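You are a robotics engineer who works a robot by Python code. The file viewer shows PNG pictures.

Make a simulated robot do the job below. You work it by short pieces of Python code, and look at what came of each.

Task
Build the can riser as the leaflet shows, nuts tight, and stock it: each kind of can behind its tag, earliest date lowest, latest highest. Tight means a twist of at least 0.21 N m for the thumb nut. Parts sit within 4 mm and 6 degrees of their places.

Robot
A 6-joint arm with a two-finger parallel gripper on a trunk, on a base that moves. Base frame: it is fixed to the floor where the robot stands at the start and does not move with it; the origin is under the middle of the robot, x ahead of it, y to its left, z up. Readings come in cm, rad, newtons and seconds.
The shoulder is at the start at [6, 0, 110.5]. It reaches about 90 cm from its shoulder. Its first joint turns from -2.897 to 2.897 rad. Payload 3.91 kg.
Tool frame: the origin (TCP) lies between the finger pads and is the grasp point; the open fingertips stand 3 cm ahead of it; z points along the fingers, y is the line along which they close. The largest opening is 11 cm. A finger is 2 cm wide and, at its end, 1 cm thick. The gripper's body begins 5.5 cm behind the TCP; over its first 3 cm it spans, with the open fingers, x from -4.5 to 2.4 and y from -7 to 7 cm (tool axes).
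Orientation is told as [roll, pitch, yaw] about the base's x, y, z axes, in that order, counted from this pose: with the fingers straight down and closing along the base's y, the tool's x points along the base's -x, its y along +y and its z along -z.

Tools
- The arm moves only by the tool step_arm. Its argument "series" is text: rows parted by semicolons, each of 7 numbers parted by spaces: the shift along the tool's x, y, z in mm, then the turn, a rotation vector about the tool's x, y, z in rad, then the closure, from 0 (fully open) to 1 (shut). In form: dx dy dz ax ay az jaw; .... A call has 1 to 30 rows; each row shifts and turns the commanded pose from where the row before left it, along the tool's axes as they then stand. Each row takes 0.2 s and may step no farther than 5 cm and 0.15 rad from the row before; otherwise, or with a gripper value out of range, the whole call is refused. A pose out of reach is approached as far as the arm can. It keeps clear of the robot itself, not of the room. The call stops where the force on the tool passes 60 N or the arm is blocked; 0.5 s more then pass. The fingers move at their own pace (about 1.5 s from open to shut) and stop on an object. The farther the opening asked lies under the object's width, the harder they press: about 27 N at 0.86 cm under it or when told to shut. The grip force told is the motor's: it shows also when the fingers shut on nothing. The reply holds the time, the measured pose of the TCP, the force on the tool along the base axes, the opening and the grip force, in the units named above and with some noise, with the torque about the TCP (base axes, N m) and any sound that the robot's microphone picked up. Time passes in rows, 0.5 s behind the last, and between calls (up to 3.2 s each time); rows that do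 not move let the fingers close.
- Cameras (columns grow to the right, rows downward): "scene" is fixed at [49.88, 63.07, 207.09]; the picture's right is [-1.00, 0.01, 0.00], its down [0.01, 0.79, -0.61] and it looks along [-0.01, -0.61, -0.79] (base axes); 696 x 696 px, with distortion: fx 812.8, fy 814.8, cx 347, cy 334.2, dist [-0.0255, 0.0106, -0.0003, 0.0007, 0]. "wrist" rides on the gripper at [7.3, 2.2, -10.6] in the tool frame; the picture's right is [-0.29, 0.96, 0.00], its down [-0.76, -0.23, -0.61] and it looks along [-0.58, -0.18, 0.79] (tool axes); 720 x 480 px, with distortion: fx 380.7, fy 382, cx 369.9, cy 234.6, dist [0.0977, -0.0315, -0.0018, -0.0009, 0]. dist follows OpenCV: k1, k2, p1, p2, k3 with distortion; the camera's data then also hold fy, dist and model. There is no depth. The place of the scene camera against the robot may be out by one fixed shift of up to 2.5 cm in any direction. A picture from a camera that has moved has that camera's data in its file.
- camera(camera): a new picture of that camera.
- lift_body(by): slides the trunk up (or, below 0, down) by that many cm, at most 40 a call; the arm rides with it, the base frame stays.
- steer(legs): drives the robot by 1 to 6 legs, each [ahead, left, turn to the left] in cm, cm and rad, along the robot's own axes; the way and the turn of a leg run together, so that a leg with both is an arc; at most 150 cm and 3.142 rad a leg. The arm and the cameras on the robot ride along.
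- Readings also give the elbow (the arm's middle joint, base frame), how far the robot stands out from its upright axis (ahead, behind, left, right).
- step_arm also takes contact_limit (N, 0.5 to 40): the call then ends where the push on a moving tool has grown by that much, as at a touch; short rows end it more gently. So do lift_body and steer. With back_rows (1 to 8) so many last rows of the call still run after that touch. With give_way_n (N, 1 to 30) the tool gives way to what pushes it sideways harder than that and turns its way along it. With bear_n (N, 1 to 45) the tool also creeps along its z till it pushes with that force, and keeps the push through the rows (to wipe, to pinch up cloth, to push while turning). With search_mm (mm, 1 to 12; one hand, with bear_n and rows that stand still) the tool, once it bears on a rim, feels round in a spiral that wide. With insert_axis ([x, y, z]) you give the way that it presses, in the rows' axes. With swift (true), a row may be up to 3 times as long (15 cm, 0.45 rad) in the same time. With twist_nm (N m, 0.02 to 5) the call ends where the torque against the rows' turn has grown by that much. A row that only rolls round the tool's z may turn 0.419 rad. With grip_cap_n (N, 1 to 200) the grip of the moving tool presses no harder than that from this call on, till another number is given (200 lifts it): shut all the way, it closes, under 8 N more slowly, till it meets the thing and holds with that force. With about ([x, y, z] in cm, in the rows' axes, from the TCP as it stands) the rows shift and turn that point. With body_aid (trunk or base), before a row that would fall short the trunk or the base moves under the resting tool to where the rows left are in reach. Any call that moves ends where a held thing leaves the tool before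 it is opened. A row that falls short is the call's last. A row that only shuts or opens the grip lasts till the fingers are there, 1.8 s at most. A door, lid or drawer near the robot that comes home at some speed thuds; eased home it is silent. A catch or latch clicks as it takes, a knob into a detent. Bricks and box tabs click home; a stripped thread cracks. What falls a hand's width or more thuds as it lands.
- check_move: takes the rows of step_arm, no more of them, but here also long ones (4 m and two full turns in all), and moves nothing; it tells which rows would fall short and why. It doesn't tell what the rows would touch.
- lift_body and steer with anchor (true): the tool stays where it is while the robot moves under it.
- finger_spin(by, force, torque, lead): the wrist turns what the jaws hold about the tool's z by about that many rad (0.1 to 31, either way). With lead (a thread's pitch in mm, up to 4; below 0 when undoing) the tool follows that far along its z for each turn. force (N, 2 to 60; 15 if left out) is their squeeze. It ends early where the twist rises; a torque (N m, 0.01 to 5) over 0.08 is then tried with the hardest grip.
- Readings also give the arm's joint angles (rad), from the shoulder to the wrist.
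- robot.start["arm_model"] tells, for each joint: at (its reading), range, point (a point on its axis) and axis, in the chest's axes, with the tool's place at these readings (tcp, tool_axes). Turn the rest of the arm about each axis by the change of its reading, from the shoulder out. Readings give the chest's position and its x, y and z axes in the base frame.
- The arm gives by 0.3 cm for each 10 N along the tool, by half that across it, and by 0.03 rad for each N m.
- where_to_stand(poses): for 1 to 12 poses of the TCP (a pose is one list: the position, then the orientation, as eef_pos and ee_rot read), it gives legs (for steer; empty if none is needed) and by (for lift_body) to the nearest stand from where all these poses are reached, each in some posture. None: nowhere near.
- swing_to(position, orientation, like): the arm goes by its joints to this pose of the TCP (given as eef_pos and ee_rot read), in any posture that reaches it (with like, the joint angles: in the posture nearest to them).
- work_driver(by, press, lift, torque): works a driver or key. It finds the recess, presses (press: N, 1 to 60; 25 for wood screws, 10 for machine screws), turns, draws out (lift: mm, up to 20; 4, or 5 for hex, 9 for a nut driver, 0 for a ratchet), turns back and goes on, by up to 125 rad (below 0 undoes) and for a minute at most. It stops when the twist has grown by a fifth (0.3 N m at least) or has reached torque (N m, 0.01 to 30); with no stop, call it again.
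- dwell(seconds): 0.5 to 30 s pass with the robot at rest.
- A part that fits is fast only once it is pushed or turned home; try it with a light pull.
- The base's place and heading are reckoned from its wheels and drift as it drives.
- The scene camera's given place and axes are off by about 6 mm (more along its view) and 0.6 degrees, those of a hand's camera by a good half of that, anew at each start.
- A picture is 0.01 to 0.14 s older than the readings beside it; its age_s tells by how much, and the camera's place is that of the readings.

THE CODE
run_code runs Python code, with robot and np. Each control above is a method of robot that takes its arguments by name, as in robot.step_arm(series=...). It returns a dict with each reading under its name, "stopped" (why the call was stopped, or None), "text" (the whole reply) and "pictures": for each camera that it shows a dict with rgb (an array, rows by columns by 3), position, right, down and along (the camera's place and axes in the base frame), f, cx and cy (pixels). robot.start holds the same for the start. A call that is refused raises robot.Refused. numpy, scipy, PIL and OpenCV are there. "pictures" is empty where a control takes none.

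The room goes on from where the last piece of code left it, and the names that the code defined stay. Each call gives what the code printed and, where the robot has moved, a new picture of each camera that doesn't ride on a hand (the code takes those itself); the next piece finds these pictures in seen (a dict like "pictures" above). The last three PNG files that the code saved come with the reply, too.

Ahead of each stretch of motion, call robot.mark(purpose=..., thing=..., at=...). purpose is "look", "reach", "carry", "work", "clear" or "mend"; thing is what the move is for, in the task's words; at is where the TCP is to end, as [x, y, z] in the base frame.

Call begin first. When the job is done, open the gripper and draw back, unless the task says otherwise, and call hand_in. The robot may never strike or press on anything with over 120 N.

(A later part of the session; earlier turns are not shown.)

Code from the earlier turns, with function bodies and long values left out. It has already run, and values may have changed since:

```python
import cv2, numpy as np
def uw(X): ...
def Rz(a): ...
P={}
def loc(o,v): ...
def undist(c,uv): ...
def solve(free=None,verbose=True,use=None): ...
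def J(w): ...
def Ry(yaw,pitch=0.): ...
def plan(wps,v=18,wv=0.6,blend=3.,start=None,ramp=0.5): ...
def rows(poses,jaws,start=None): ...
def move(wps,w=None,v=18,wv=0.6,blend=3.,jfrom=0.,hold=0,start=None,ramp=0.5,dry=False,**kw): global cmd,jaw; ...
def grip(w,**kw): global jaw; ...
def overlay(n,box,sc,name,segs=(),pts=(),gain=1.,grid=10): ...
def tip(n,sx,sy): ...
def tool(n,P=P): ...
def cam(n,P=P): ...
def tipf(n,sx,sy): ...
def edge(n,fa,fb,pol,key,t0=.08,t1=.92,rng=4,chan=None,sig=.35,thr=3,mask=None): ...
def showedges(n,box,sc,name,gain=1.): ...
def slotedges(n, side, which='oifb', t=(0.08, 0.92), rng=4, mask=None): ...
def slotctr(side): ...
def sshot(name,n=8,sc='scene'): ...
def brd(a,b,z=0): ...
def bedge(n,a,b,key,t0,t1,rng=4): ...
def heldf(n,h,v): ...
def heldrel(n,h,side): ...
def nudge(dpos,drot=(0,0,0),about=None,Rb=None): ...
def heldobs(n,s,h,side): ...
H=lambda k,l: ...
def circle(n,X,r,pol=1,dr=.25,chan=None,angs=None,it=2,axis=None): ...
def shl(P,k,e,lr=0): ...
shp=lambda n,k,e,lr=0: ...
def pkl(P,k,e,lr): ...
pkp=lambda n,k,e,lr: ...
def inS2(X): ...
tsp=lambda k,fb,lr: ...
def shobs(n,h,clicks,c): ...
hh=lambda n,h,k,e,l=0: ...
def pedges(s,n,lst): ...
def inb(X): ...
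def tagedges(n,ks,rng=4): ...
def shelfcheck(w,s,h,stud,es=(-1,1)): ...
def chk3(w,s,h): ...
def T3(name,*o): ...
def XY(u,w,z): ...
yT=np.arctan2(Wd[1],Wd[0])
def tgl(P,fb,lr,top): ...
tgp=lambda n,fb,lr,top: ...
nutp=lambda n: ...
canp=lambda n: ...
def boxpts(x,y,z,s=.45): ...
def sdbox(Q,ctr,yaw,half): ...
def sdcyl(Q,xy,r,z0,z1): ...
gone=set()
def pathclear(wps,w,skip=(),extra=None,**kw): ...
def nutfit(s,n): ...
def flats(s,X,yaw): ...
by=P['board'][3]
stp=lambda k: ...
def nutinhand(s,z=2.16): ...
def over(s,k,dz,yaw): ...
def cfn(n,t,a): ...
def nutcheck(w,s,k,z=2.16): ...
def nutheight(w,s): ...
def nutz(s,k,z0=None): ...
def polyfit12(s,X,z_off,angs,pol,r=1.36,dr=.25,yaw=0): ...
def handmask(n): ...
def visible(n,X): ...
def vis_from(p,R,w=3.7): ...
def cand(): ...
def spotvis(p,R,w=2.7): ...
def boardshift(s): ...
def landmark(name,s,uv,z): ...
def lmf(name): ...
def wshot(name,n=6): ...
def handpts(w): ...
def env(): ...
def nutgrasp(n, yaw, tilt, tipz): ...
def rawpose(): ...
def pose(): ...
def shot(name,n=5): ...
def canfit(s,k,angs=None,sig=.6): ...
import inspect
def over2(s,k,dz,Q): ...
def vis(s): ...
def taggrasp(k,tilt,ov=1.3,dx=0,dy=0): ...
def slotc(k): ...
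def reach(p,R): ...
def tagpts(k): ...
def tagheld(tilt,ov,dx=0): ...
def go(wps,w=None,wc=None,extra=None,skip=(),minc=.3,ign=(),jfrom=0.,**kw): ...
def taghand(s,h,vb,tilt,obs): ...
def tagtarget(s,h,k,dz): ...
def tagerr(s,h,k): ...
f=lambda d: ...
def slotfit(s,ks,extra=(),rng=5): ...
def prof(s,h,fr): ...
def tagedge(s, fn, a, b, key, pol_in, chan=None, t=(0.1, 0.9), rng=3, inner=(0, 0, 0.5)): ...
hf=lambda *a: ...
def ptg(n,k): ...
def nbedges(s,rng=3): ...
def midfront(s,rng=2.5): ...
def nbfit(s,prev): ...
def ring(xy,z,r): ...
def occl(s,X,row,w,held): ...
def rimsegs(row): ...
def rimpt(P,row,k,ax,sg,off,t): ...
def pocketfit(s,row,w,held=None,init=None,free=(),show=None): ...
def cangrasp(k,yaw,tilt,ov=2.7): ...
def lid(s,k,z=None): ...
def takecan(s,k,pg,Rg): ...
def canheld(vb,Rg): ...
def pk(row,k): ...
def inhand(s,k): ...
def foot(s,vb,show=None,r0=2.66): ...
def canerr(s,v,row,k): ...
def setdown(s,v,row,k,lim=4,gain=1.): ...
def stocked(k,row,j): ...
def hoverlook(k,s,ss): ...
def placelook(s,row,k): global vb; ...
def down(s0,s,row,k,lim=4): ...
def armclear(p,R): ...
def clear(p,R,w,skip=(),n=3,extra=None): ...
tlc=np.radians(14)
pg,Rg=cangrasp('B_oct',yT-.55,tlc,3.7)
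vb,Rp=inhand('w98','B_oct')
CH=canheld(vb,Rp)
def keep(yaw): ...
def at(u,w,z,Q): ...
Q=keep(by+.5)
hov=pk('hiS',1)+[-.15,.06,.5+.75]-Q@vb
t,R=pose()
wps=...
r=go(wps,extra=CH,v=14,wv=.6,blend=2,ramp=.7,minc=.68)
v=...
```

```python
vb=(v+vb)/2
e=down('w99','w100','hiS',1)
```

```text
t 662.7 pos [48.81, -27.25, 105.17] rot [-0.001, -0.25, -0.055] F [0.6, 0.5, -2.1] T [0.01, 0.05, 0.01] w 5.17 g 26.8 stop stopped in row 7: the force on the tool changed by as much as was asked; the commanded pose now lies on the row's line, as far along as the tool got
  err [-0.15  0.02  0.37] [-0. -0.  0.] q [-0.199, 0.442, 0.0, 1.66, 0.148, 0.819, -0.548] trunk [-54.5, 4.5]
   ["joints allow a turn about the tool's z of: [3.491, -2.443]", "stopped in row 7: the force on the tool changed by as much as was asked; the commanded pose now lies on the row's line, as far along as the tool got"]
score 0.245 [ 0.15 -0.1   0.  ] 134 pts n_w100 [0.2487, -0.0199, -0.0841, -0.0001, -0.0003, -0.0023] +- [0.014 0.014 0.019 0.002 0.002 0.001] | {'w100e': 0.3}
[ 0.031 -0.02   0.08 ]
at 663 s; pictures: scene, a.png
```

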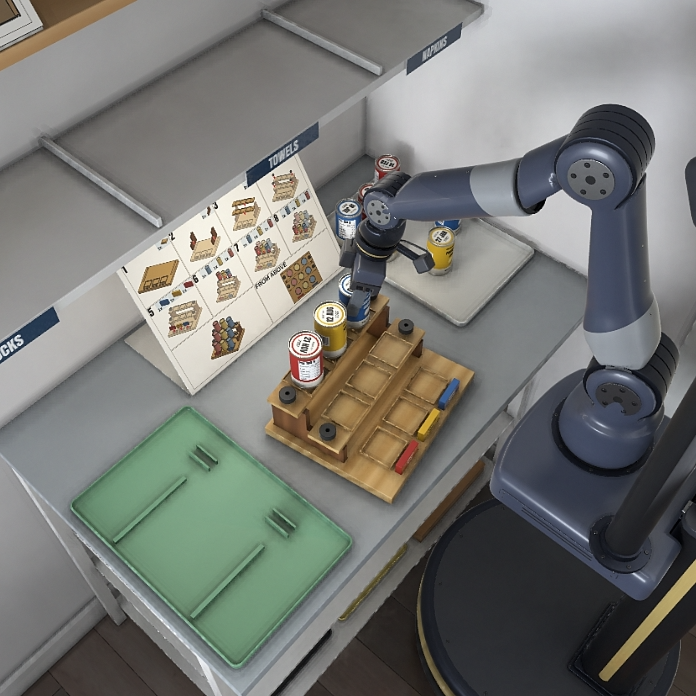

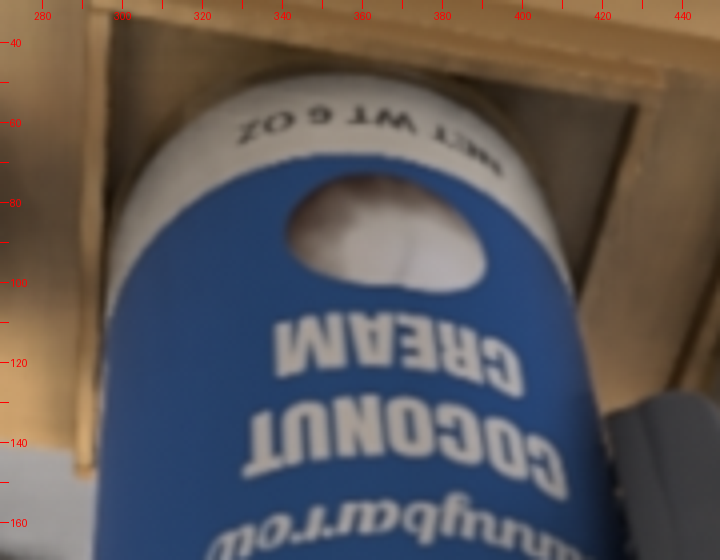

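```python
stocked('B_oct','hiS',1)
pg,Rg=cangrasp('Y_may',yT-.15,np.radians(6),2.7)
robot.mark(purpose='clear',thing='blue can, 02 OCT',at=[round(float(x),1) for x in pose()[0]+[0,0,5]])
grip(6.6)
t,R=pose()
wps=[(t+[0,0,6],R),(XY(2,55,110),Ry(by+.1,-.2)),(pg+XY(3,-5.5,6.5),Ry(yT-.08,-.12)),(pg+[0,0,3.7],Rg)]
robot.mark(purpose='reach',thing='yellow can, May',at=[round(float(x),1) for x in pg])
r=go(wps,w=7.2,jfrom=.35,v=17,wv=.6,blend=2.2,ramp=.7,minc=.8,ign=[('tip','p_B_oct'),('finger','p_B_oct'),('tip','p_Y_aug'),('finger','p_Y_aug')])
if r: hoverlook('Y_may','w101','s71')
```

```text
t 663.3 pos [48.8, -27.23, 105.16] rot [-0.002, -0.249, -0.054] F [-0.3, 0.4, -0.3] T [0.0, -0.02, 0.02] w 6.58 g 0.1 stop None
16 rows [(0.52, ('tip', 'p_Y_aug'), 0), (0.54, ('finger', 'p_B_oct'), 0), (0.54, ('tip', 'p_B_oct'), 0), (0.87, ('finger', 'p_Y_aug'), 0), (1.29, ('tip', 'Y_may'), 15)]
t 667.4 pos [43.11, -53.53, 98.8] rot [0.005, -0.102, -0.859] F [0.4, 0.2, -0.6] T [0.02, -0.01, 0.01] w 7.17 g 0.1 stop None
  err [ 0.06  0.04 -0.03] [ 0.005 -0.002  0.001] q [0.225, 0.885, 0.0, 1.112, 0.014, 1.044, -0.084] trunk [-54.5, 4.5]
   ["joints allow a turn about the tool's z of: [2.967, -2.793]"]
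[-0.01   0.089  0.   ] 1.923 0.002
at 667 s; pictures: scene, a.png
```

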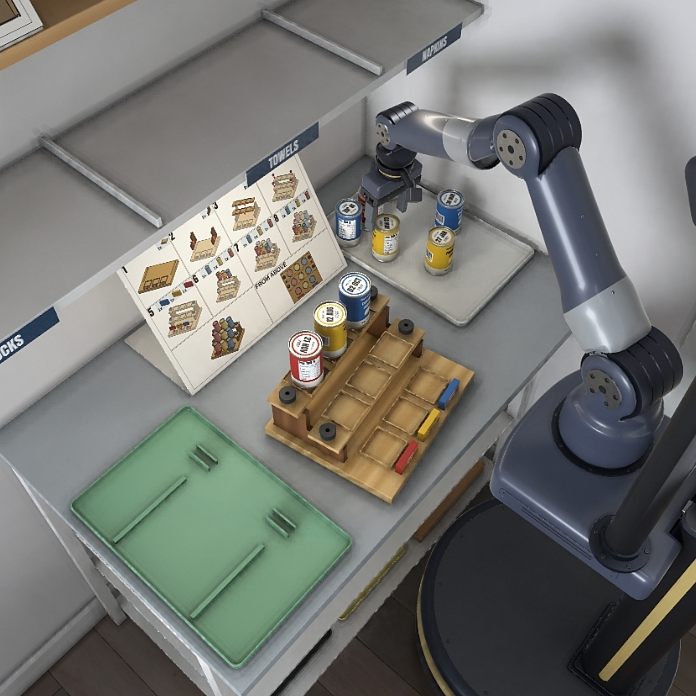

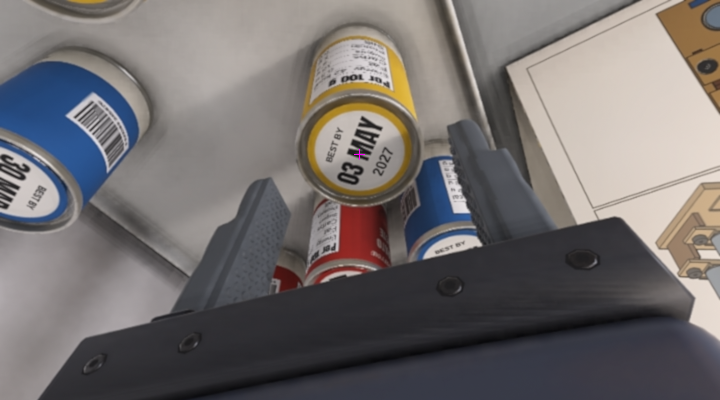

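```python
takecan('w101','Y_may',pg,Rg)
wshot('w102');gone.add('Y_may')
vb,Rp=inhand('w102','Y_may');CH=canheld(vb,Rp)
def ab(a,b,z,Q): return (loc(P['board'],[a,b,z-P['board'][2]])-Q@vb,Q)
Q=keep(by);hov=pk('loS',0)+[-.15,.03,.5+.75]-Q@vb
t,R=pose();print(uw(hov),uw(t+R@vb))
wps=[at(-12.6,67.1,89.2,R),at(-8.5,58,92.5,keep(yT-.05)),at(-3.5,48.5,96,keep(yT+.08)),ab(-5,-11,96.4,Q),ab(-4.2,-1.5,96,Q),(hov,Q)]
robot.mark(purpose='carry',thing='yellow can, 03 MAY',at=[round(float(x),1) for x in hov-[0,0,1.25]])
r=go(wps,extra=CH,v=16,wv=.6,blend=2.5,ramp=.7,minc=.68)
if r: v=placelook('w103','loS',0)
```

```text
t 668.8 pos [43.02, -53.4, 95.11] rot [-0.003, -0.107, -0.856] F [-0.2, 0.1, 0.4] T [-0.01, -0.01, 0.0] w 7.17 g 0.1 stop None
  err [-0.02  0.08 -0.02] [-0.004  0.001  0.003] q [0.222, 0.934, 0.0, 1.147, 0.007, 0.955, -0.08] trunk [-54.5, 4.5]
   ["joints allow a turn about the tool's z of: [2.967, -2.793]"]
t 669.9 pos [43.04, -53.45, 95.11] rot [-0.001, -0.105, -0.858] F [-0.2, -0.5, 0.9] T [-0.01, -0.05, 0.01] w 5.21 g 26.5 stop None
lid r 1.913 0.0 bottom in tool [ 0.74 -0.02  8.91]
[ 17.242  46.145 102.986] [-12.743  67.462  86.176]
19 rows [(0.69, ('held', 'low'), 18), (1.19, ('held', 'low2'), 18), (1.79, ('held', 'p_nut_lR'), 11), (2.14, ('held', 'high'), 18), (2.14, ('held', 'high2'), 18)]
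t 674.8 pos [46.66, -16.89, 102.89] rot [-0.004, -0.106, -0.564] F [-1.4, 0.8, -2.0] T [-0.01, -0.01, 0.01] w 5.21 g 26.4 stop None
  err [ 0.15  0.09 -0.1 ] [-0.003  0.001 -0.009] q [-0.478, 0.4, 0.0, 1.785, -0.051, 0.857, 0.36] trunk [-54.5, 4.5]
   ["joints allow a turn about the tool's z of: [2.618, -3.316]"]
score 0.305 [0.2 0.  0. ] 271 pts n_w103 [0.167, -0.0075, 0.0162, 0.0004, -0.0021, -0.0012] +- [0.018 0.014 0.009 0.001 0.002 0.001] | {'w103e': 0.22}
label foot in tool [ 0.77  -0.02   8.902] rms 0.052 free r 2.783 [ 0.595 -0.023  8.921]
[0.082 0.162 1.171] [0.11  0.167 1.171]
at 675 s; pictures: scene, b.png, a.png
```

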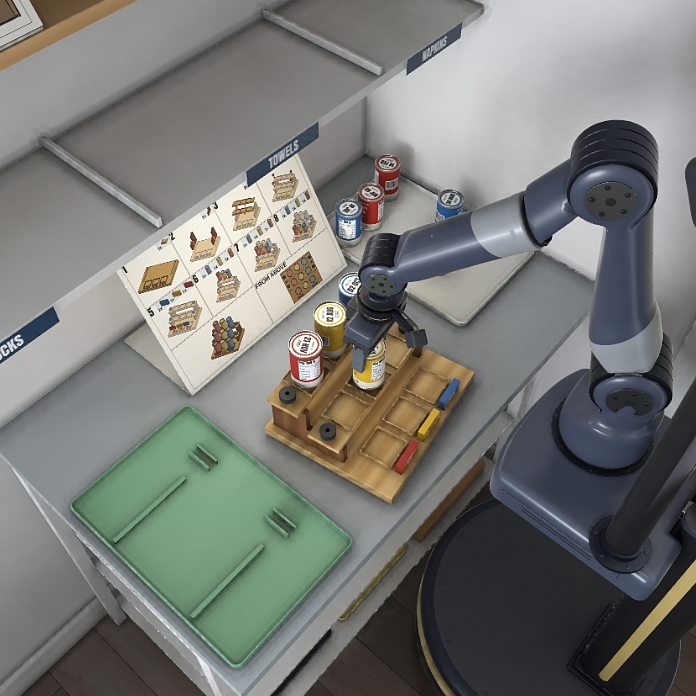

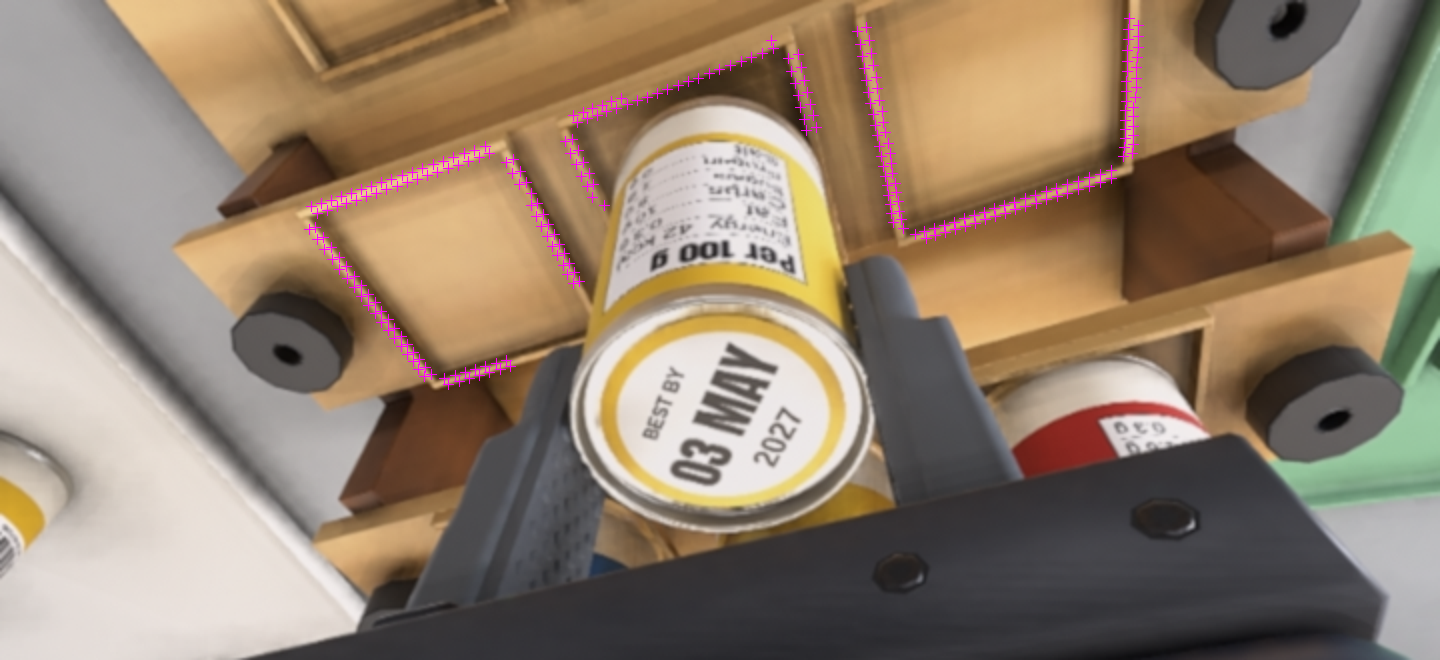

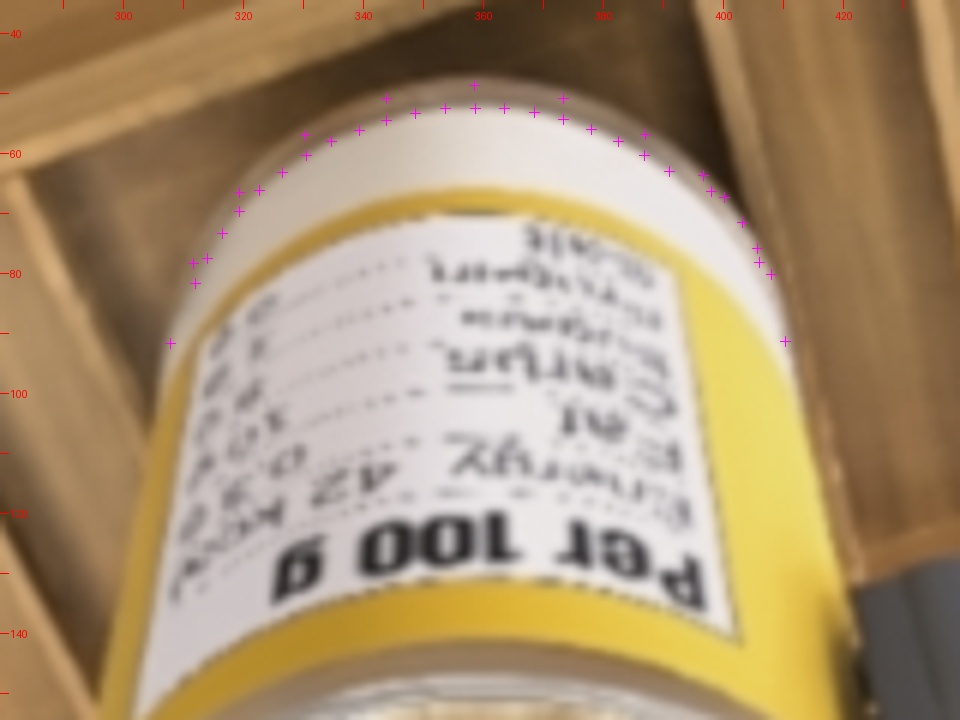

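```python
vb=(v+vb)/2
e=down('w103','w104','loS',0)
```

```text
t 676.7 pos [46.45, -17.07, 101.82] rot [-0.004, -0.106, -0.562] F [-0.4, -1.0, -1.4] T [0.0, 0.0, 0.01] w 5.21 g 26.6 stop stopped in row 7: the force on the tool changed by as much as was asked; the commanded pose now lies on the row's line, as far along as the tool got
  err [-0.04 -0.09  0.35] [ 0.    -0.     0.002] q [-0.473, 0.417, 0.0, 1.805, -0.051, 0.82, 0.358] trunk [-54.5, 4.5]
   ["joints allow a turn about the tool's z of: [2.618, -3.316]", "stopped in row 7: the force on the tool changed by as much as was asked; the commanded pose now lies on the row's line, as far along as the tool got"]
score 0.289 [ 0.05  0.   -0.2 ] 283 pts n_w104 [0.1547, 0.0191, -0.0618, 0.0004, -0.0022, -0.0032] +- [0.016 0.012 0.008 0.001 0.002 0.001] | {'w104e': 0.22}
[-0.011 -0.082  0.023]
at 677 s; pictures: scene, a.png
```

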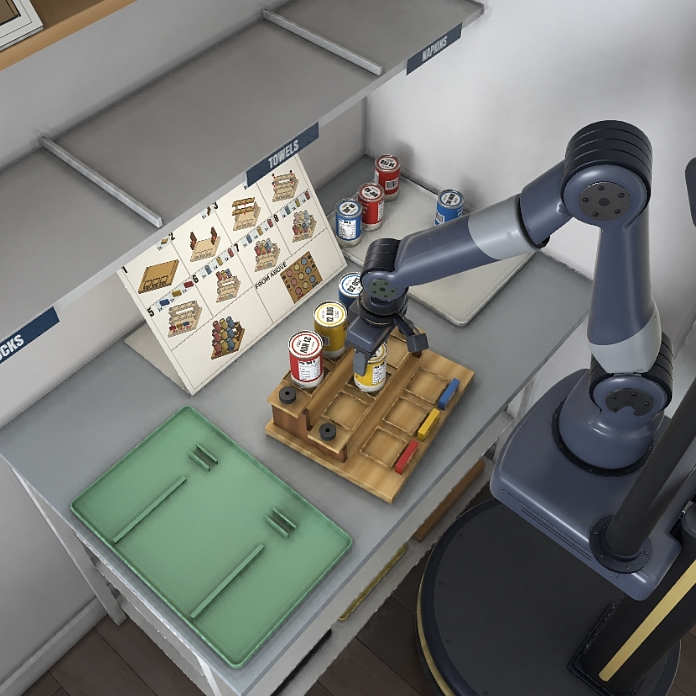

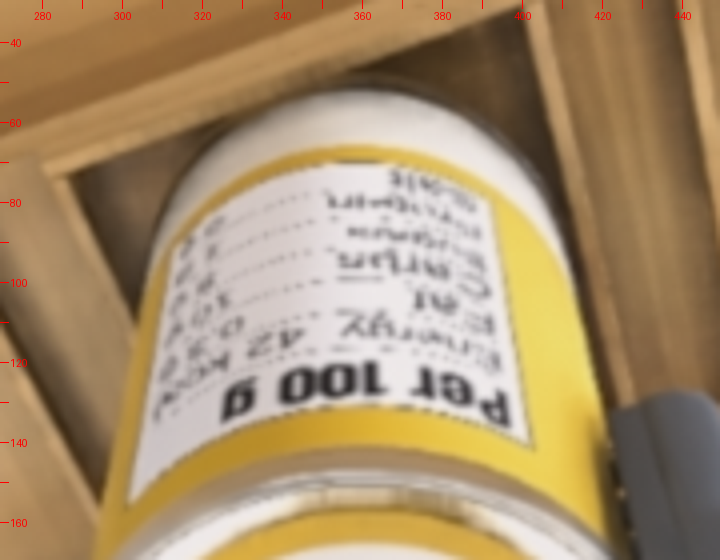

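```python
stocked('Y_may','loS',0)
for dy in (.6,.8,1.0,1.2,1.4):
    for tl_ in (0,8):
        p,R=cangrasp('B_x',yT+dy,np.radians(tl_),2.7);print(dy,tl_,clear(p,R,7.0,skip=('B_x',),n=3),armclear(p+[0,0,3.7],R)[0])
```

```text
0.6 0 [(0.28, 'finger', 'R_jun'), (0.31, 'tip', 'R_jun'), (1.24, 'body', 'leaflet')] (1.48, 'arm', 'shelf')
0.6 8 [(0.06, 'finger', 'R_jun'), (0.12, 'tip', 'R_jun'), (1.26, 'tip', 'leaflet')] (1.22, 'arm', 'shelf')
0.8 0 [(0.79, 'body', 'leaflet'), (1.21, 'tip', 'R_jun'), (1.22, 'finger', 'R_jun')] (1.48, 'arm', 'shelf')
0.8 8 [(1.02, 'tip', 'R_jun'), (1.03, 'finger', 'R_jun'), (1.7, 'tip', 'leaflet')] (1.32, 'arm', 'shelf')
1.0 0 [(0.98, 'body', 'leaflet'), (1.98, 'tip', 'R_jun'), (1.99, 'finger', 'R_jun')] (1.48, 'arm', 'shelf')
1.0 8 [(1.78, 'finger', 'R_jun'), (1.8, 'tip', 'R_jun'), (2.12, 'body', 'leaflet')] (1.42, 'arm', 'shelf')
1.2 0 [(1.2, 'body', 'leaflet'), (2.7, 'tip', 'R_jun'), (2.71, 'finger', 'R_jun')] (1.48, 'arm', 'shelf')
1.2 8 [(2.32, 'body', 'leaflet'), (2.5, 'finger', 'R_jun'), (2.53, 'tip', 'R_jun')] (1.57, 'arm', 'shelf')
1.4 0 [(1.19, 'body', 'leaflet'), (2.75, 'wrist', 'leaflet'), (3.43, 'finger', 'R_jun')] (1.48, 'arm', 'shelf')
1.4 8 [(2.26, 'body', 'leaflet'), (3.23, 'finger', 'R_jun'), (3.26, 'tip', 'R_jun')] (1.8, 'arm', 'shelf')
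at 677 s; pictures: none, as the robot has not moved
```

```python
pg,Rg=cangrasp('B_x',yT+1.05,np.radians(7),2.7)
robot.mark(purpose='clear',thing='yellow can, 03 MAY',at=[round(float(x),1) for x in pose()[0]+[0,0,4]])
grip(7.0)
t,R=pose()
wps=[(t+[0,0,4.8]+XY(0,-.3,0),R),(XY(2,46.5,106.3),Ry(by+.3,-.11)),(XY(-8,57,101.5),Ry(yT+.85,-.12)),(pg+XY(.5,-8,4.3),Rg),(pg+[0,0,3.7],Rg)]
robot.mark(purpose='reach',thing='blue can, July',at=[round(float(x),1) for x in pg])
r=go(wps,v=17,wv=.6,blend=2.2,ramp=.7,minc=.8,ign=[('tip','p_Y_may'),('finger','p_Y_may')])
if r: hoverlook('B_x','w105','s72')
```

```text
t 677.7 pos [46.54, -17.03, 101.92] rot [-0.006, -0.106, -0.562] F [-0.7, -0.6, 0.2] T [-0.01, 0.04, 0.0] w 7.01 g 0.1 stop None
20 rows [(0.71, ('tip', 'p_Y_may'), 0), (1.0, ('tip', 'B_x'), 17), (1.03, ('finger', 'p_Y_may'), 0), (1.05, ('arm', 'shelf'), 16), (1.62, ('tip', 'R_jun'), 16)]
t 682.7 pos [50.51, -57.98, 98.58] rot [-0.003, -0.123, 0.341] F [0.1, -0.2, 0.1] T [0.0, 0.02, -0.02] w 7.01 g 0.0 stop None
  err [ 0.04 -0.07 -0.25] [-0.003 -0.002  0.   ] q [0.206, 1.166, 0.0, 0.572, 0.12, 1.365, -1.281] trunk [-54.5, 4.5]
   ["joints allow a turn about the tool's z of: [4.189, -1.571]"]
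[0.071 0.214 0.   ] 1.922 0.005
at 683 s; pictures: scene, a.png
```

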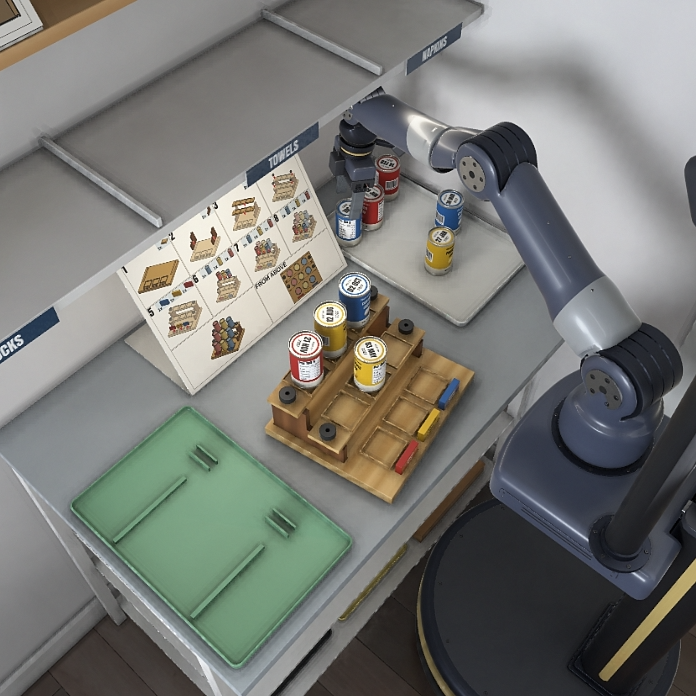

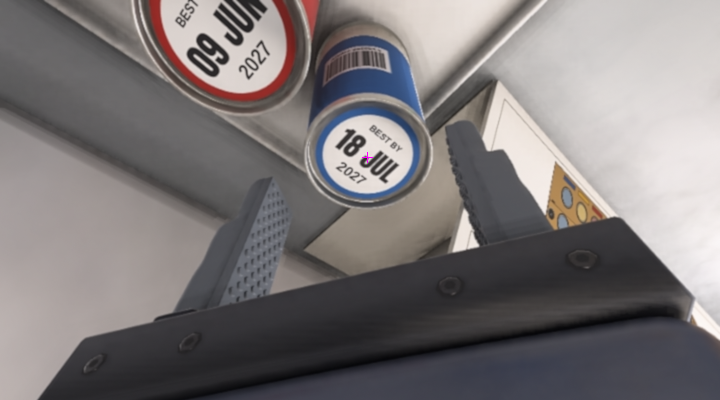

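```python
takecan('w105','B_x',pg,Rg)
wshot('w106');gone.add('B_x')
vb,Rp=inhand('w106','B_x');CH=canheld(vb,Rp)
Q=keep(by+.72);hov=pk('loS',1)+[-.15,.03,.5+.75]-Q@vb
t,R=pose();print(uw(hov),uw(t+R@vb))
wps=[at(-11,75.6,88.4,R),at(-10.2,65,89.3,keep(yT+1.0)),at(-7,56,92.3,keep(yT+.95)),at(-3.5,49,96,Q),ab(-4.6,-13,96.5,Q),ab(-4.1,-8.3,96.2,Q),(hov,Q)]
robot.mark(purpose='carry',thing='blue can, 18 JUL',at=[round(float(x),1) for x in hov-[0,0,1.25]])
r=go(wps,extra=CH,v=15,wv=.6,blend=2.,ramp=.7,minc=.68)
if r: v=placelook('w107','loS',1)
```

```text
t 684.2 pos [50.43, -57.65, 95.15] rot [0.003, -0.122, 0.342] F [-0.1, 0.8, -0.1] T [-0.02, -0.03, 0.0] w 7.01 g 0.0 stop None
  err [-0.11  0.05  0.02] [0.003 0.001 0.002] q [0.204, 1.197, 0.0, 0.616, 0.122, 1.295, -1.29] trunk [-54.5, 4.5]
   ["joints allow a turn about the tool's z of: [4.189, -1.571]"]
t 685.2 pos [50.47, -57.64, 95.19] rot [0.002, -0.122, 0.342] F [-0.2, -0.3, -0.3] T [-0.04, -0.03, 0.02] w 5.2 g 26.9 stop None
lid r 1.916 0.005 bottom in tool [ 0.96 -0.02  8.94]
[  9.847  47.438 103.046] [-10.911  75.704  86.195]
20 rows [(0.63, ('held', 'rimL'), 0), (0.69, ('held', 'low'), 19), (1.06, ('held', 'p_nut_lR'), 18), (1.19, ('held', 'low2'), 19), (1.27, ('held', 'R_jun'), 1)]
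NOT MOVED [(0.63, ('held', 'rimL'), 0)]
at 685 s; pictures: scene
```

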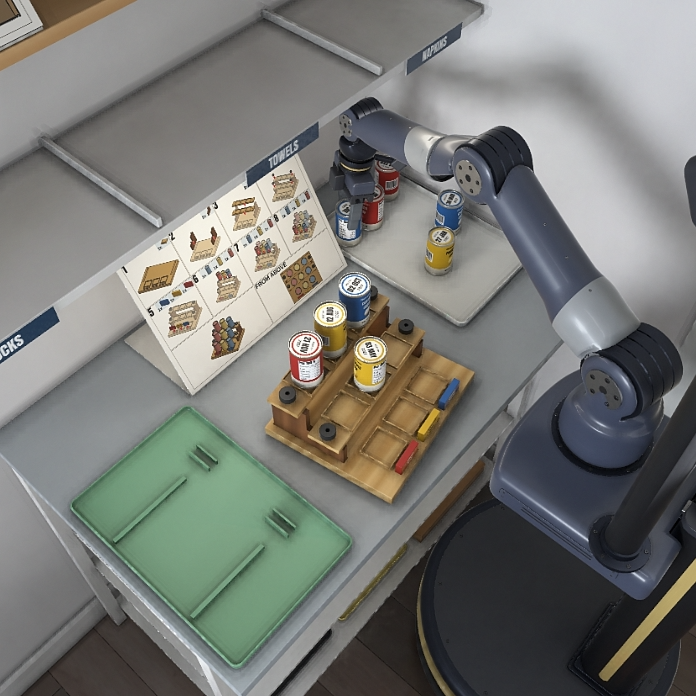

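```python
r=go(wps,extra=CH,v=15,wv=.6,blend=2.,ramp=.7,minc=.55)
if r: v=placelook('w107','loS',1)
```

```text
20 rows [(0.63, ('held', 'rimL'), 0), (0.69, ('held', 'low'), 19), (1.06, ('held', 'p_nut_lR'), 18), (1.19, ('held', 'low2'), 19), (1.27, ('held', 'R_jun'), 1)]
t 690.1 pos [42.7, -23.35, 103.24] rot [0.005, -0.115, 0.168] F [-0.4, 0.9, -1.3] T [-0.02, -0.03, 0.01] w 5.2 g 26.7 stop None
  err [0.03 0.08 0.19] [0.002 0.007 0.004] q [-0.223, 0.365, 0.0, 1.827, 0.099, 0.86, -0.721] trunk [-54.5, 4.5]
   ["joints allow a turn about the tool's z of: [3.665, -2.269]"]
score 0.246 [ 0.2  -0.05 -0.2 ] 163 pts n_w107 [0.1226, -0.0545, -0.1142, -0.0005, -0.0002, -0.002] +- [0.018 0.016 0.024 0.002 0.002 0.001] | {'w107e': 0.33}
label foot in tool [1.167 0.001 8.92 ] rms 0.068 free r 2.425 [1.362 0.049 8.898]
[-0.256 -0.101  1.329] [-0.089  0.025  1.329]
at 690 s; pictures: scene, b.png, a.png
```

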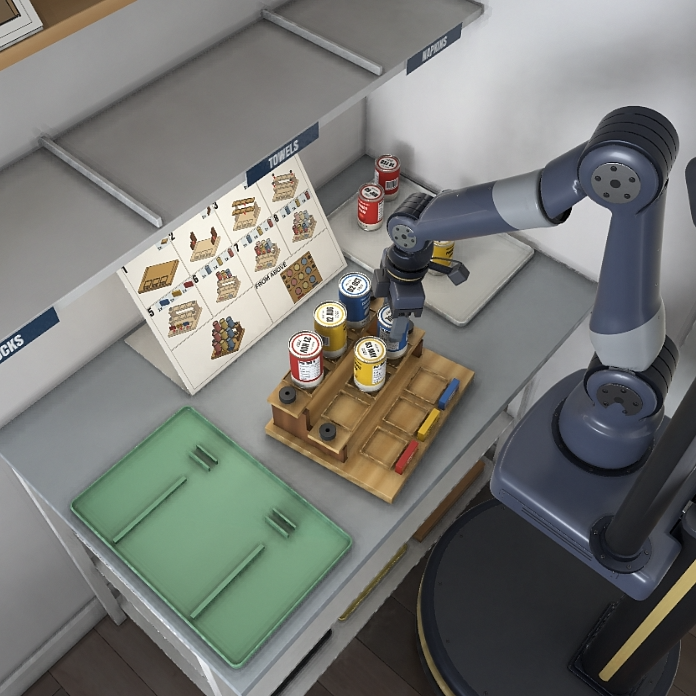

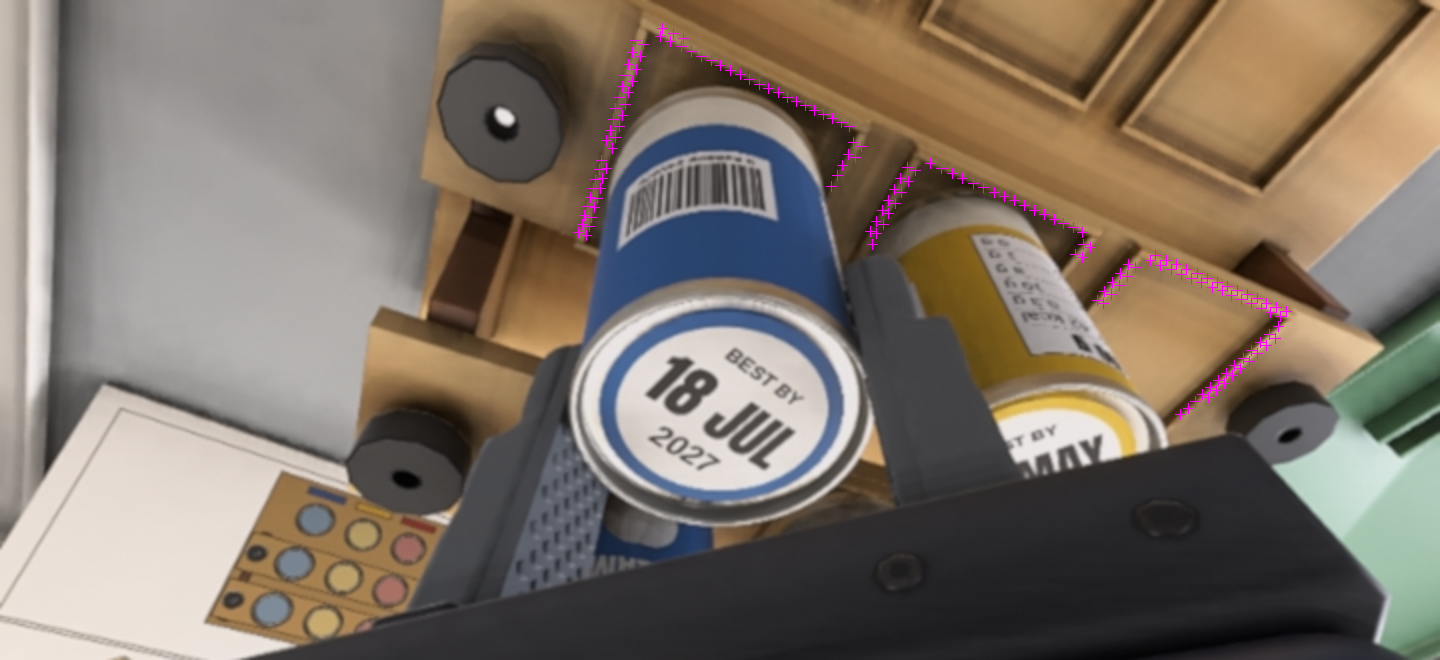

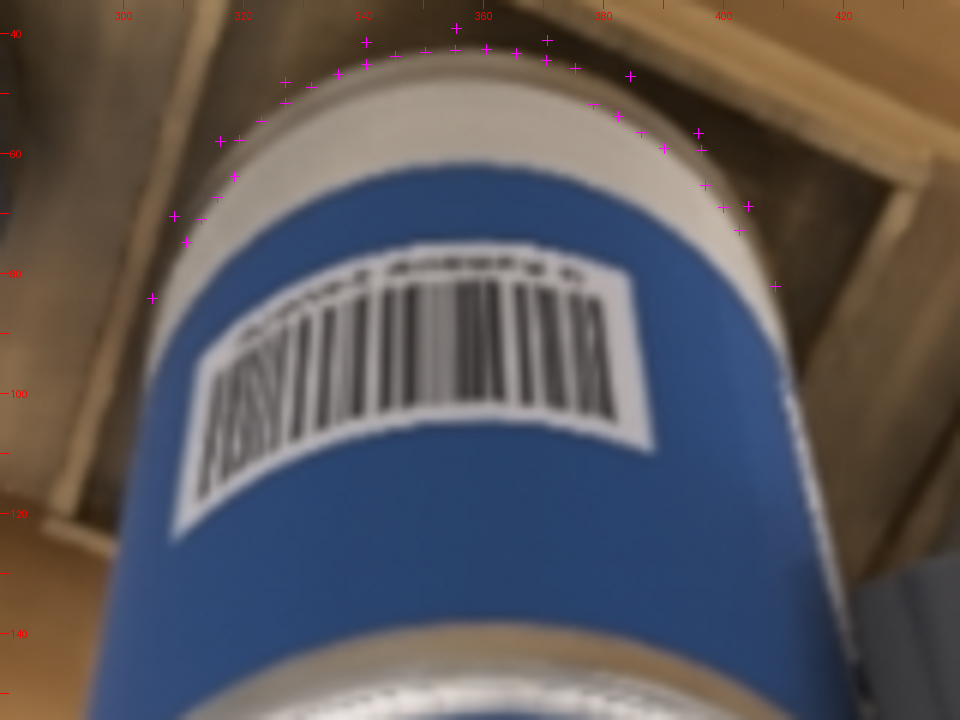

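```python
src=inspect.getsource(foot).replace("('label',.33,2.62,.3)","('label',.33,2.64,.14)");exec(src)
v=foot('w107',vb)
if np.linalg.norm(v-vb)<.1: vb=(v+vb)/2
print(canerr('w107',vb,'loS',1))
e=down('w107','w108','loS',1)
```

```text
label foot in tool [ 0.95  -0.055  8.945] rms 0.01 free r 2.695 [ 0.889 -0.074  8.952]
[-0.072  0.014  1.329]
t 692.2 pos [42.67, -23.48, 101.92] rot [0.005, -0.116, 0.168] F [-0.4, 0.2, -1.0] T [-0.02, -0.01, -0.01] w 5.2 g 26.7 stop stopped in row 8: the force on the tool changed by as much as was asked; the commanded pose now lies on the row's line, as far along as the tool got
  err [-0.08 -0.08  0.26] [ 0.    -0.001  0.   ] q [-0.222, 0.391, 0.0, 1.841, 0.103, 0.82, -0.728] trunk [-54.5, 4.5]
   ["joints allow a turn about the tool's z of: [3.665, -2.269]", "stopped in row 8: the force on the tool changed by as much as was asked; the commanded pose now lies on the row's line, as far along as the tool got"]
score 0.240 [0.05 0.05 0.  ] 136 pts n_w108 [0.1091, -0.0196, -0.0587, -0.0004, 0.0002, -0.0022] +- [0.016 0.013 0.023 0.002 0.002 0.001] | {'w108e': 0.33}
[-0.056 -0.086  0.065]
at 692 s; pictures: scene, a.png
```

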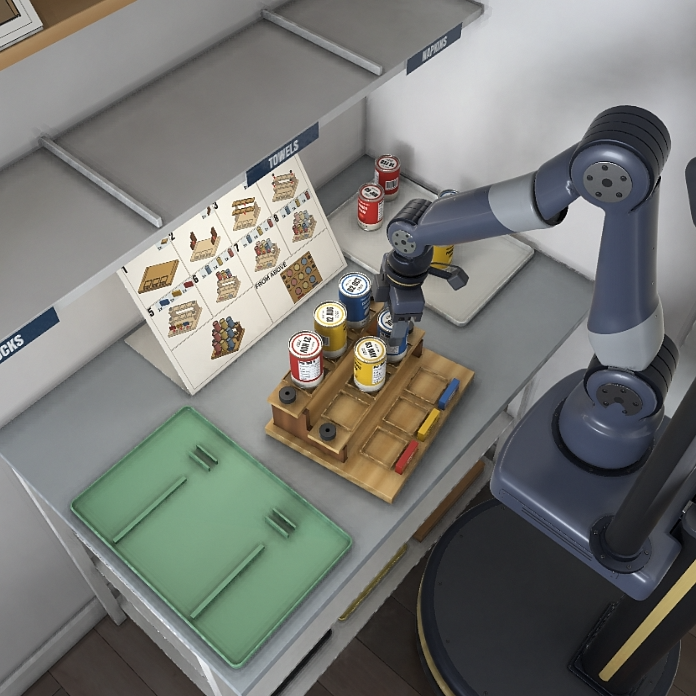

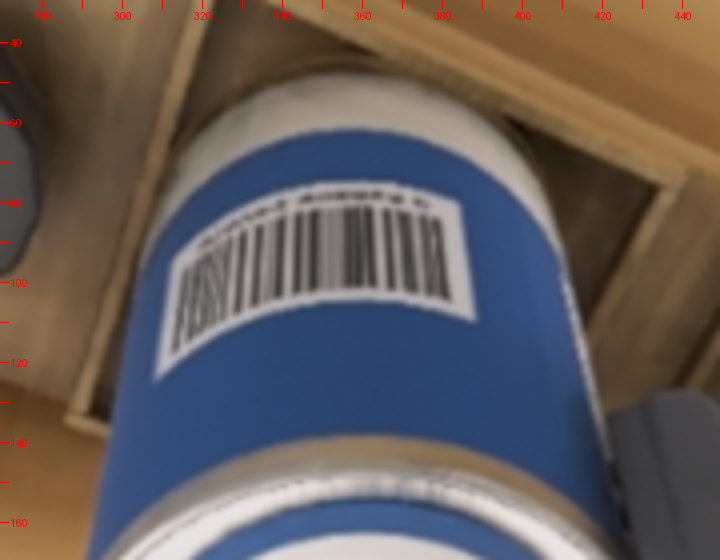

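```python
stocked('B_x','loS',1)
pg,Rg=cangrasp('R_jun',yT+.1,np.radians(8),2.7)
robot.mark(purpose='clear',thing='blue can, 18 JUL',at=[round(float(x),1) for x in pose()[0]+[0,0,4]])
grip(6.8)
t,R=pose()
wps=[(t+[0,0,4.8]+XY(0,-.2,0),R),(XY(0,49,106),Ry(by+.5,-.13)),(XY(-10,59,101),Ry(yT+.25,-.14)),(pg+XY(3,-7,4.2),Rg),(pg+[0,0,3.7],Rg)]
robot.mark(purpose='reach',thing='red can, 09 JUN',at=[round(float(x),1) for x in pg])
r=go(wps,w=7.2,jfrom=.35,v=17,wv=.6,blend=2.2,ramp=.7,minc=.8,ign=[('tip','p_B_x'),('finger','p_B_x')])
if r: hoverlook('R_jun','w109','s73')
```

```text
t 692.8 pos [42.64, -23.55, 101.84] rot [0.005, -0.115, 0.168] F [-0.7, -0.4, 0.6] T [0.0, -0.01, 0.02] w 6.78 g 0.0 stop None
18 rows [(0.63, ('tip', 'p_B_x'), 0), (0.93, ('finger', 'p_B_x'), 0), (1.15, ('tip', 'R_jun'), 15), (1.28, ('tip', 'p_Y_may'), 0), (1.45, ('arm', 'shelf'), 15)]
t 697.3 pos [45.91, -62.5, 99.04] rot [0.005, -0.144, -0.61] F [-0.2, -0.3, 0.3] T [0.0, -0.01, -0.02] w 7.19 g 0.1 stop None
  err [-0.04  0.01  0.22] [ 0.002 -0.006  0.   ] q [0.284, 1.126, 0.0, 0.644, 0.061, 1.239, -0.403] trunk [-54.5, 4.5]
   ["joints allow a turn about the tool's z of: [3.316, -2.618]"]
[0.022 0.145 0.   ] 1.929 0.002
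at 697 s; pictures: scene, a.png
```

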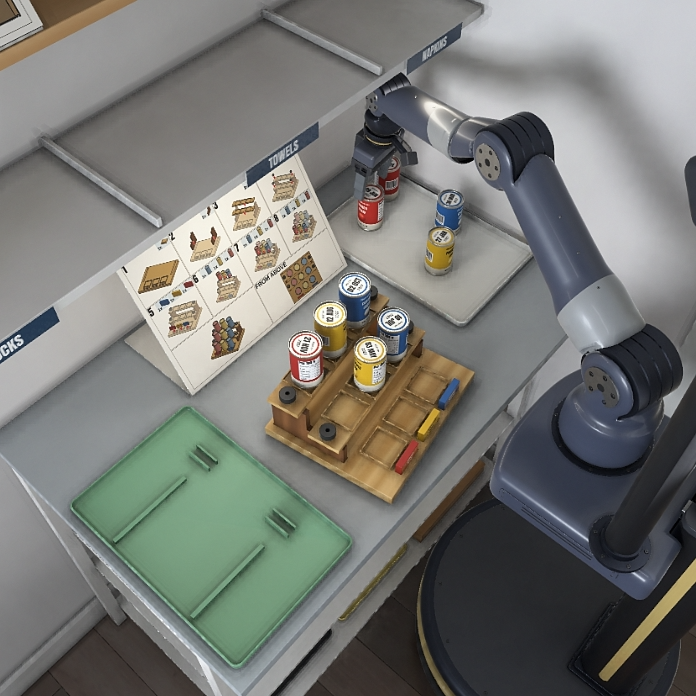

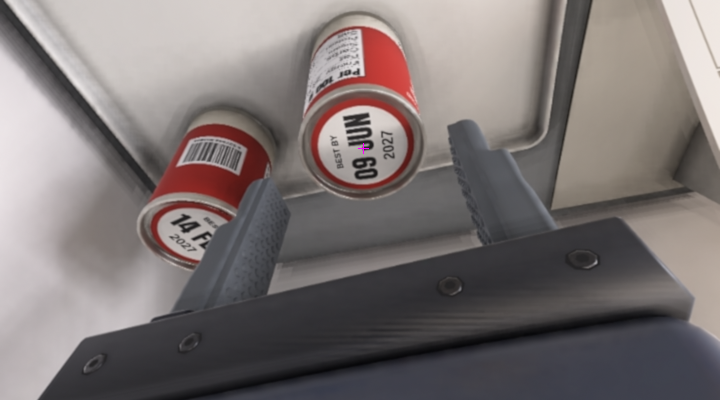

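```python
takecan('w109','R_jun',pg,Rg)
wshot('w110');gone.add('R_jun')
vb,Rp=inhand('w110','R_jun');CH=canheld(vb,Rp)
Q=keep(by+.55);hov=pk('loS',-1)+[-.18,.02,.5+.75]-Q@vb
t,R=pose();print(uw(hov),uw(t+R@vb))
wps=[at(-17.2,75,88.4,R),at(-11,64,89.5,keep(yT+.15)),at(-5,49,93,keep(by+.1)),ab(-12,-13,95,keep(by+.2)),ab(-11.8,2,95.3,keep(by+.45)),ab(-8,7.2,95.5,Q),ab(-4.4,7.4,95.6,Q),(hov,Q)]
robot.mark(purpose='carry',thing='red can, 09 JUN',at=[round(float(x),1) for x in hov-[0,0,1.25]])
r=go(wps,extra=CH,v=17,wv=.6,blend=2.5,ramp=.8,minc=.65)
if r: v=placelook('w111','loS',-1)
```

```text
t 698.6 pos [46.13, -62.38, 95.02] rot [-0.002, -0.137, -0.607] F [0.4, 0.0, -0.3] T [0.03, 0.01, 0.04] w 7.19 g 0.1 stop None
  err [ 0.15 -0.01 -0.1 ] [-0.     0.003  0.002] q [0.279, 1.173, 0.0, 0.67, 0.054, 1.171, -0.401] trunk [-54.5, 4.5]
   ["joints allow a turn about the tool's z of: [3.316, -2.618]"]
t 699.8 pos [46.12, -62.38, 95.01] rot [-0.002, -0.135, -0.611] F [0.5, 0.9, -0.1] T [0.0, -0.03, 0.0] w 5.18 g 26.9 stop None
lid r 1.919 0.005 bottom in tool [ 1.03 -0.02  8.74]
[ 24.441  45.005 102.85 ] [-17.477  75.583  86.211]
25 rows [(0.69, ('held', 'low'), 24), (1.03, ('tip', 'p_Y_may'), 24), (1.19, ('held', 'low2'), 24), (1.24, ('finger', 'p_Y_may'), 24), (1.45, ('held', 'p_nut_lL'), 23)]
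t 706.0 pos [50.24, -10.68, 102.69] rot [0.0, -0.136, -0.004] F [-1.2, 0.7, -2.6] T [0.01, 0.01, 0.03] w 5.18 g 27.0 stop None
  err [-0.09  0.09 -0.16] [ 0.002 -0.001  0.001] q [-0.621, 0.442, 0.0, 1.735, 0.014, 0.827, -0.094] trunk [-54.5, 4.5]
   ["joints allow a turn about the tool's z of: [2.967, -2.793]"]
score 0.222 [0.1 0.  0. ] 84 pts n_w111 [0.1356, -0.0214, -0.0475, -0.0, -0.0, -0.0009] +- [0.021 0.016 0.018 0.002 0.002 0.002] | {'w111e': 0.35}
label foot in tool [ 1.023 -0.028  8.74 ] rms 0.016 free r 2.684 [ 0.975 -0.044  8.747]
[-0.15   0.018  1.043] [-0.164  0.025  1.043]
at 706 s; pictures: scene, b.png, a.png
```

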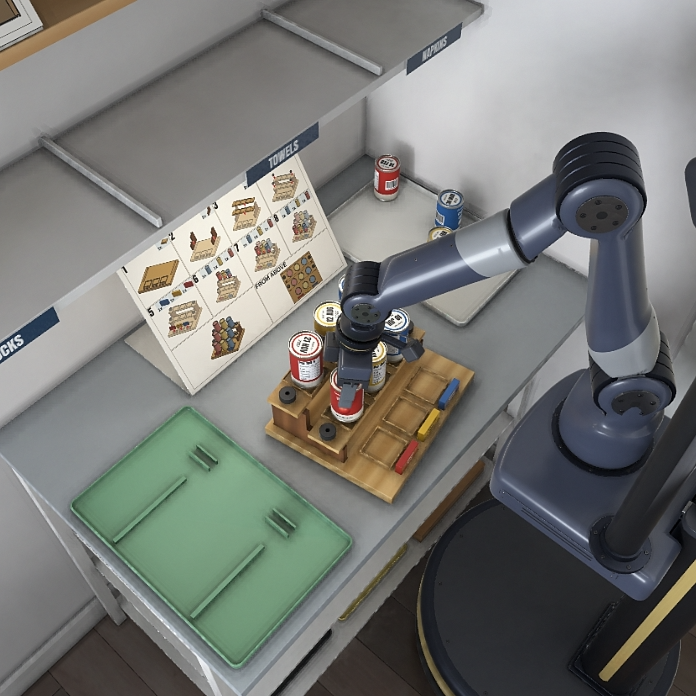

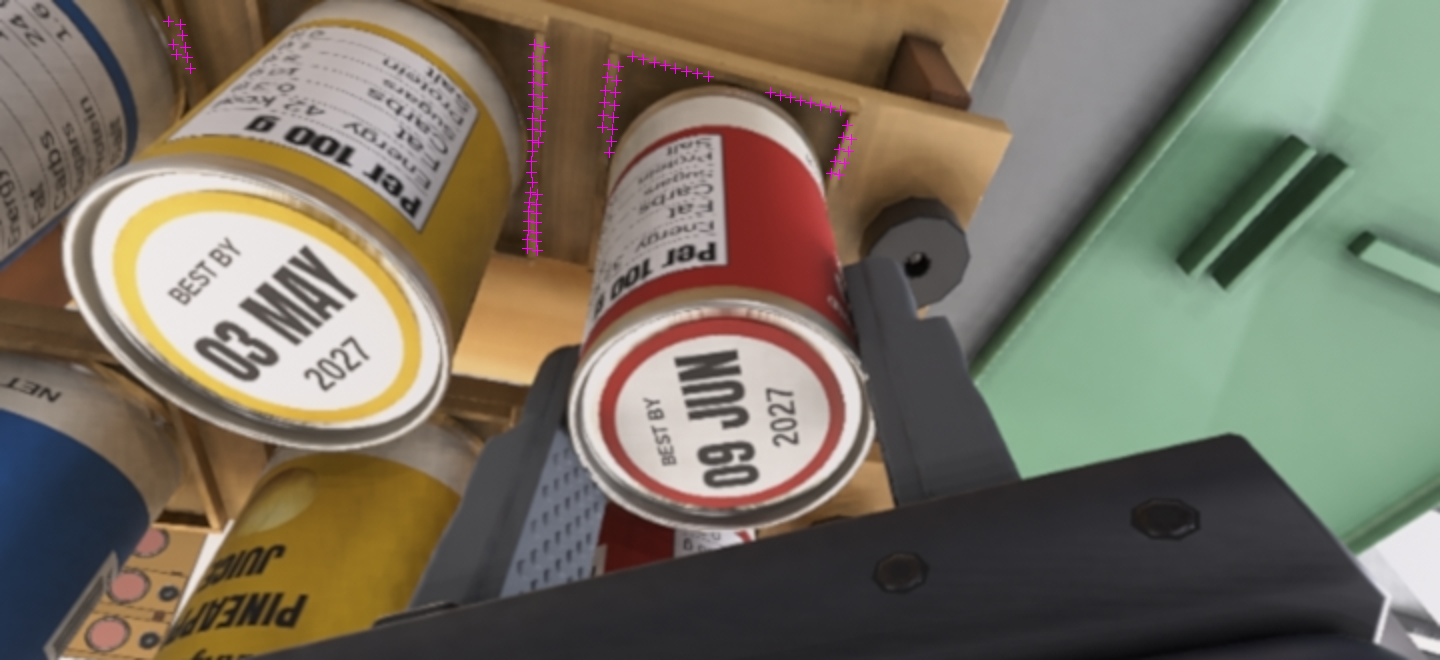

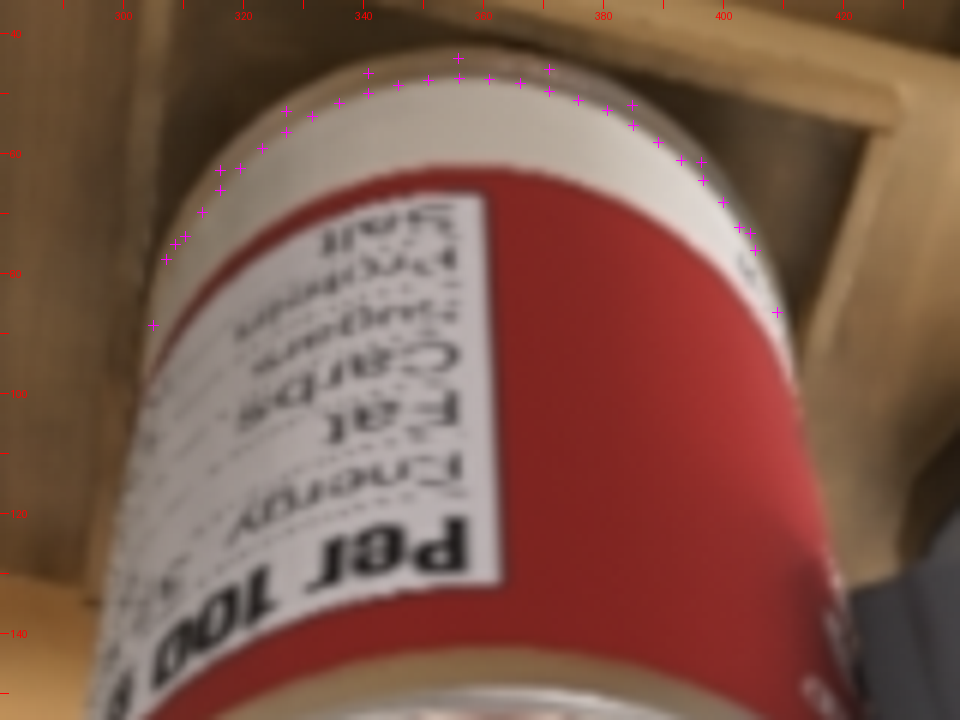

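```python
vb=(v+vb)/2
e=down('w111','w112','loS',-1)
```

```text
t 707.9 pos [50.18, -10.84, 101.66] rot [0.0, -0.136, -0.004] F [1.2, 0.2, -0.7] T [-0.02, 0.01, 0.02] w 5.18 g 27.3 stop stopped in row 7: the force on the tool changed by as much as was asked; the commanded pose now lies on the row's line, as far along as the tool got
  err [-0.18 -0.06  0.26] [ 0. -0.  0.] q [-0.618, 0.464, 0.0, 1.74, 0.014, 0.801, -0.098] trunk [-54.5, 4.5]
   ["joints allow a turn about the tool's z of: [2.967, -2.793]", "stopped in row 7: the force on the tool changed by as much as was asked; the commanded pose now lies on the row's line, as far along as the tool got"]
score 0.232 [0.15 0.   0.  ] 102 pts n_w112 [0.266, -0.0093, -0.0081, -0.0001, -0.0001, -0.0024] +- [0.018 0.014 0.017 0.002 0.002 0.001] | {'w112e': 0.32}
[-0.018 -0.067  0.052]
at 708 s; pictures: scene, a.png
```

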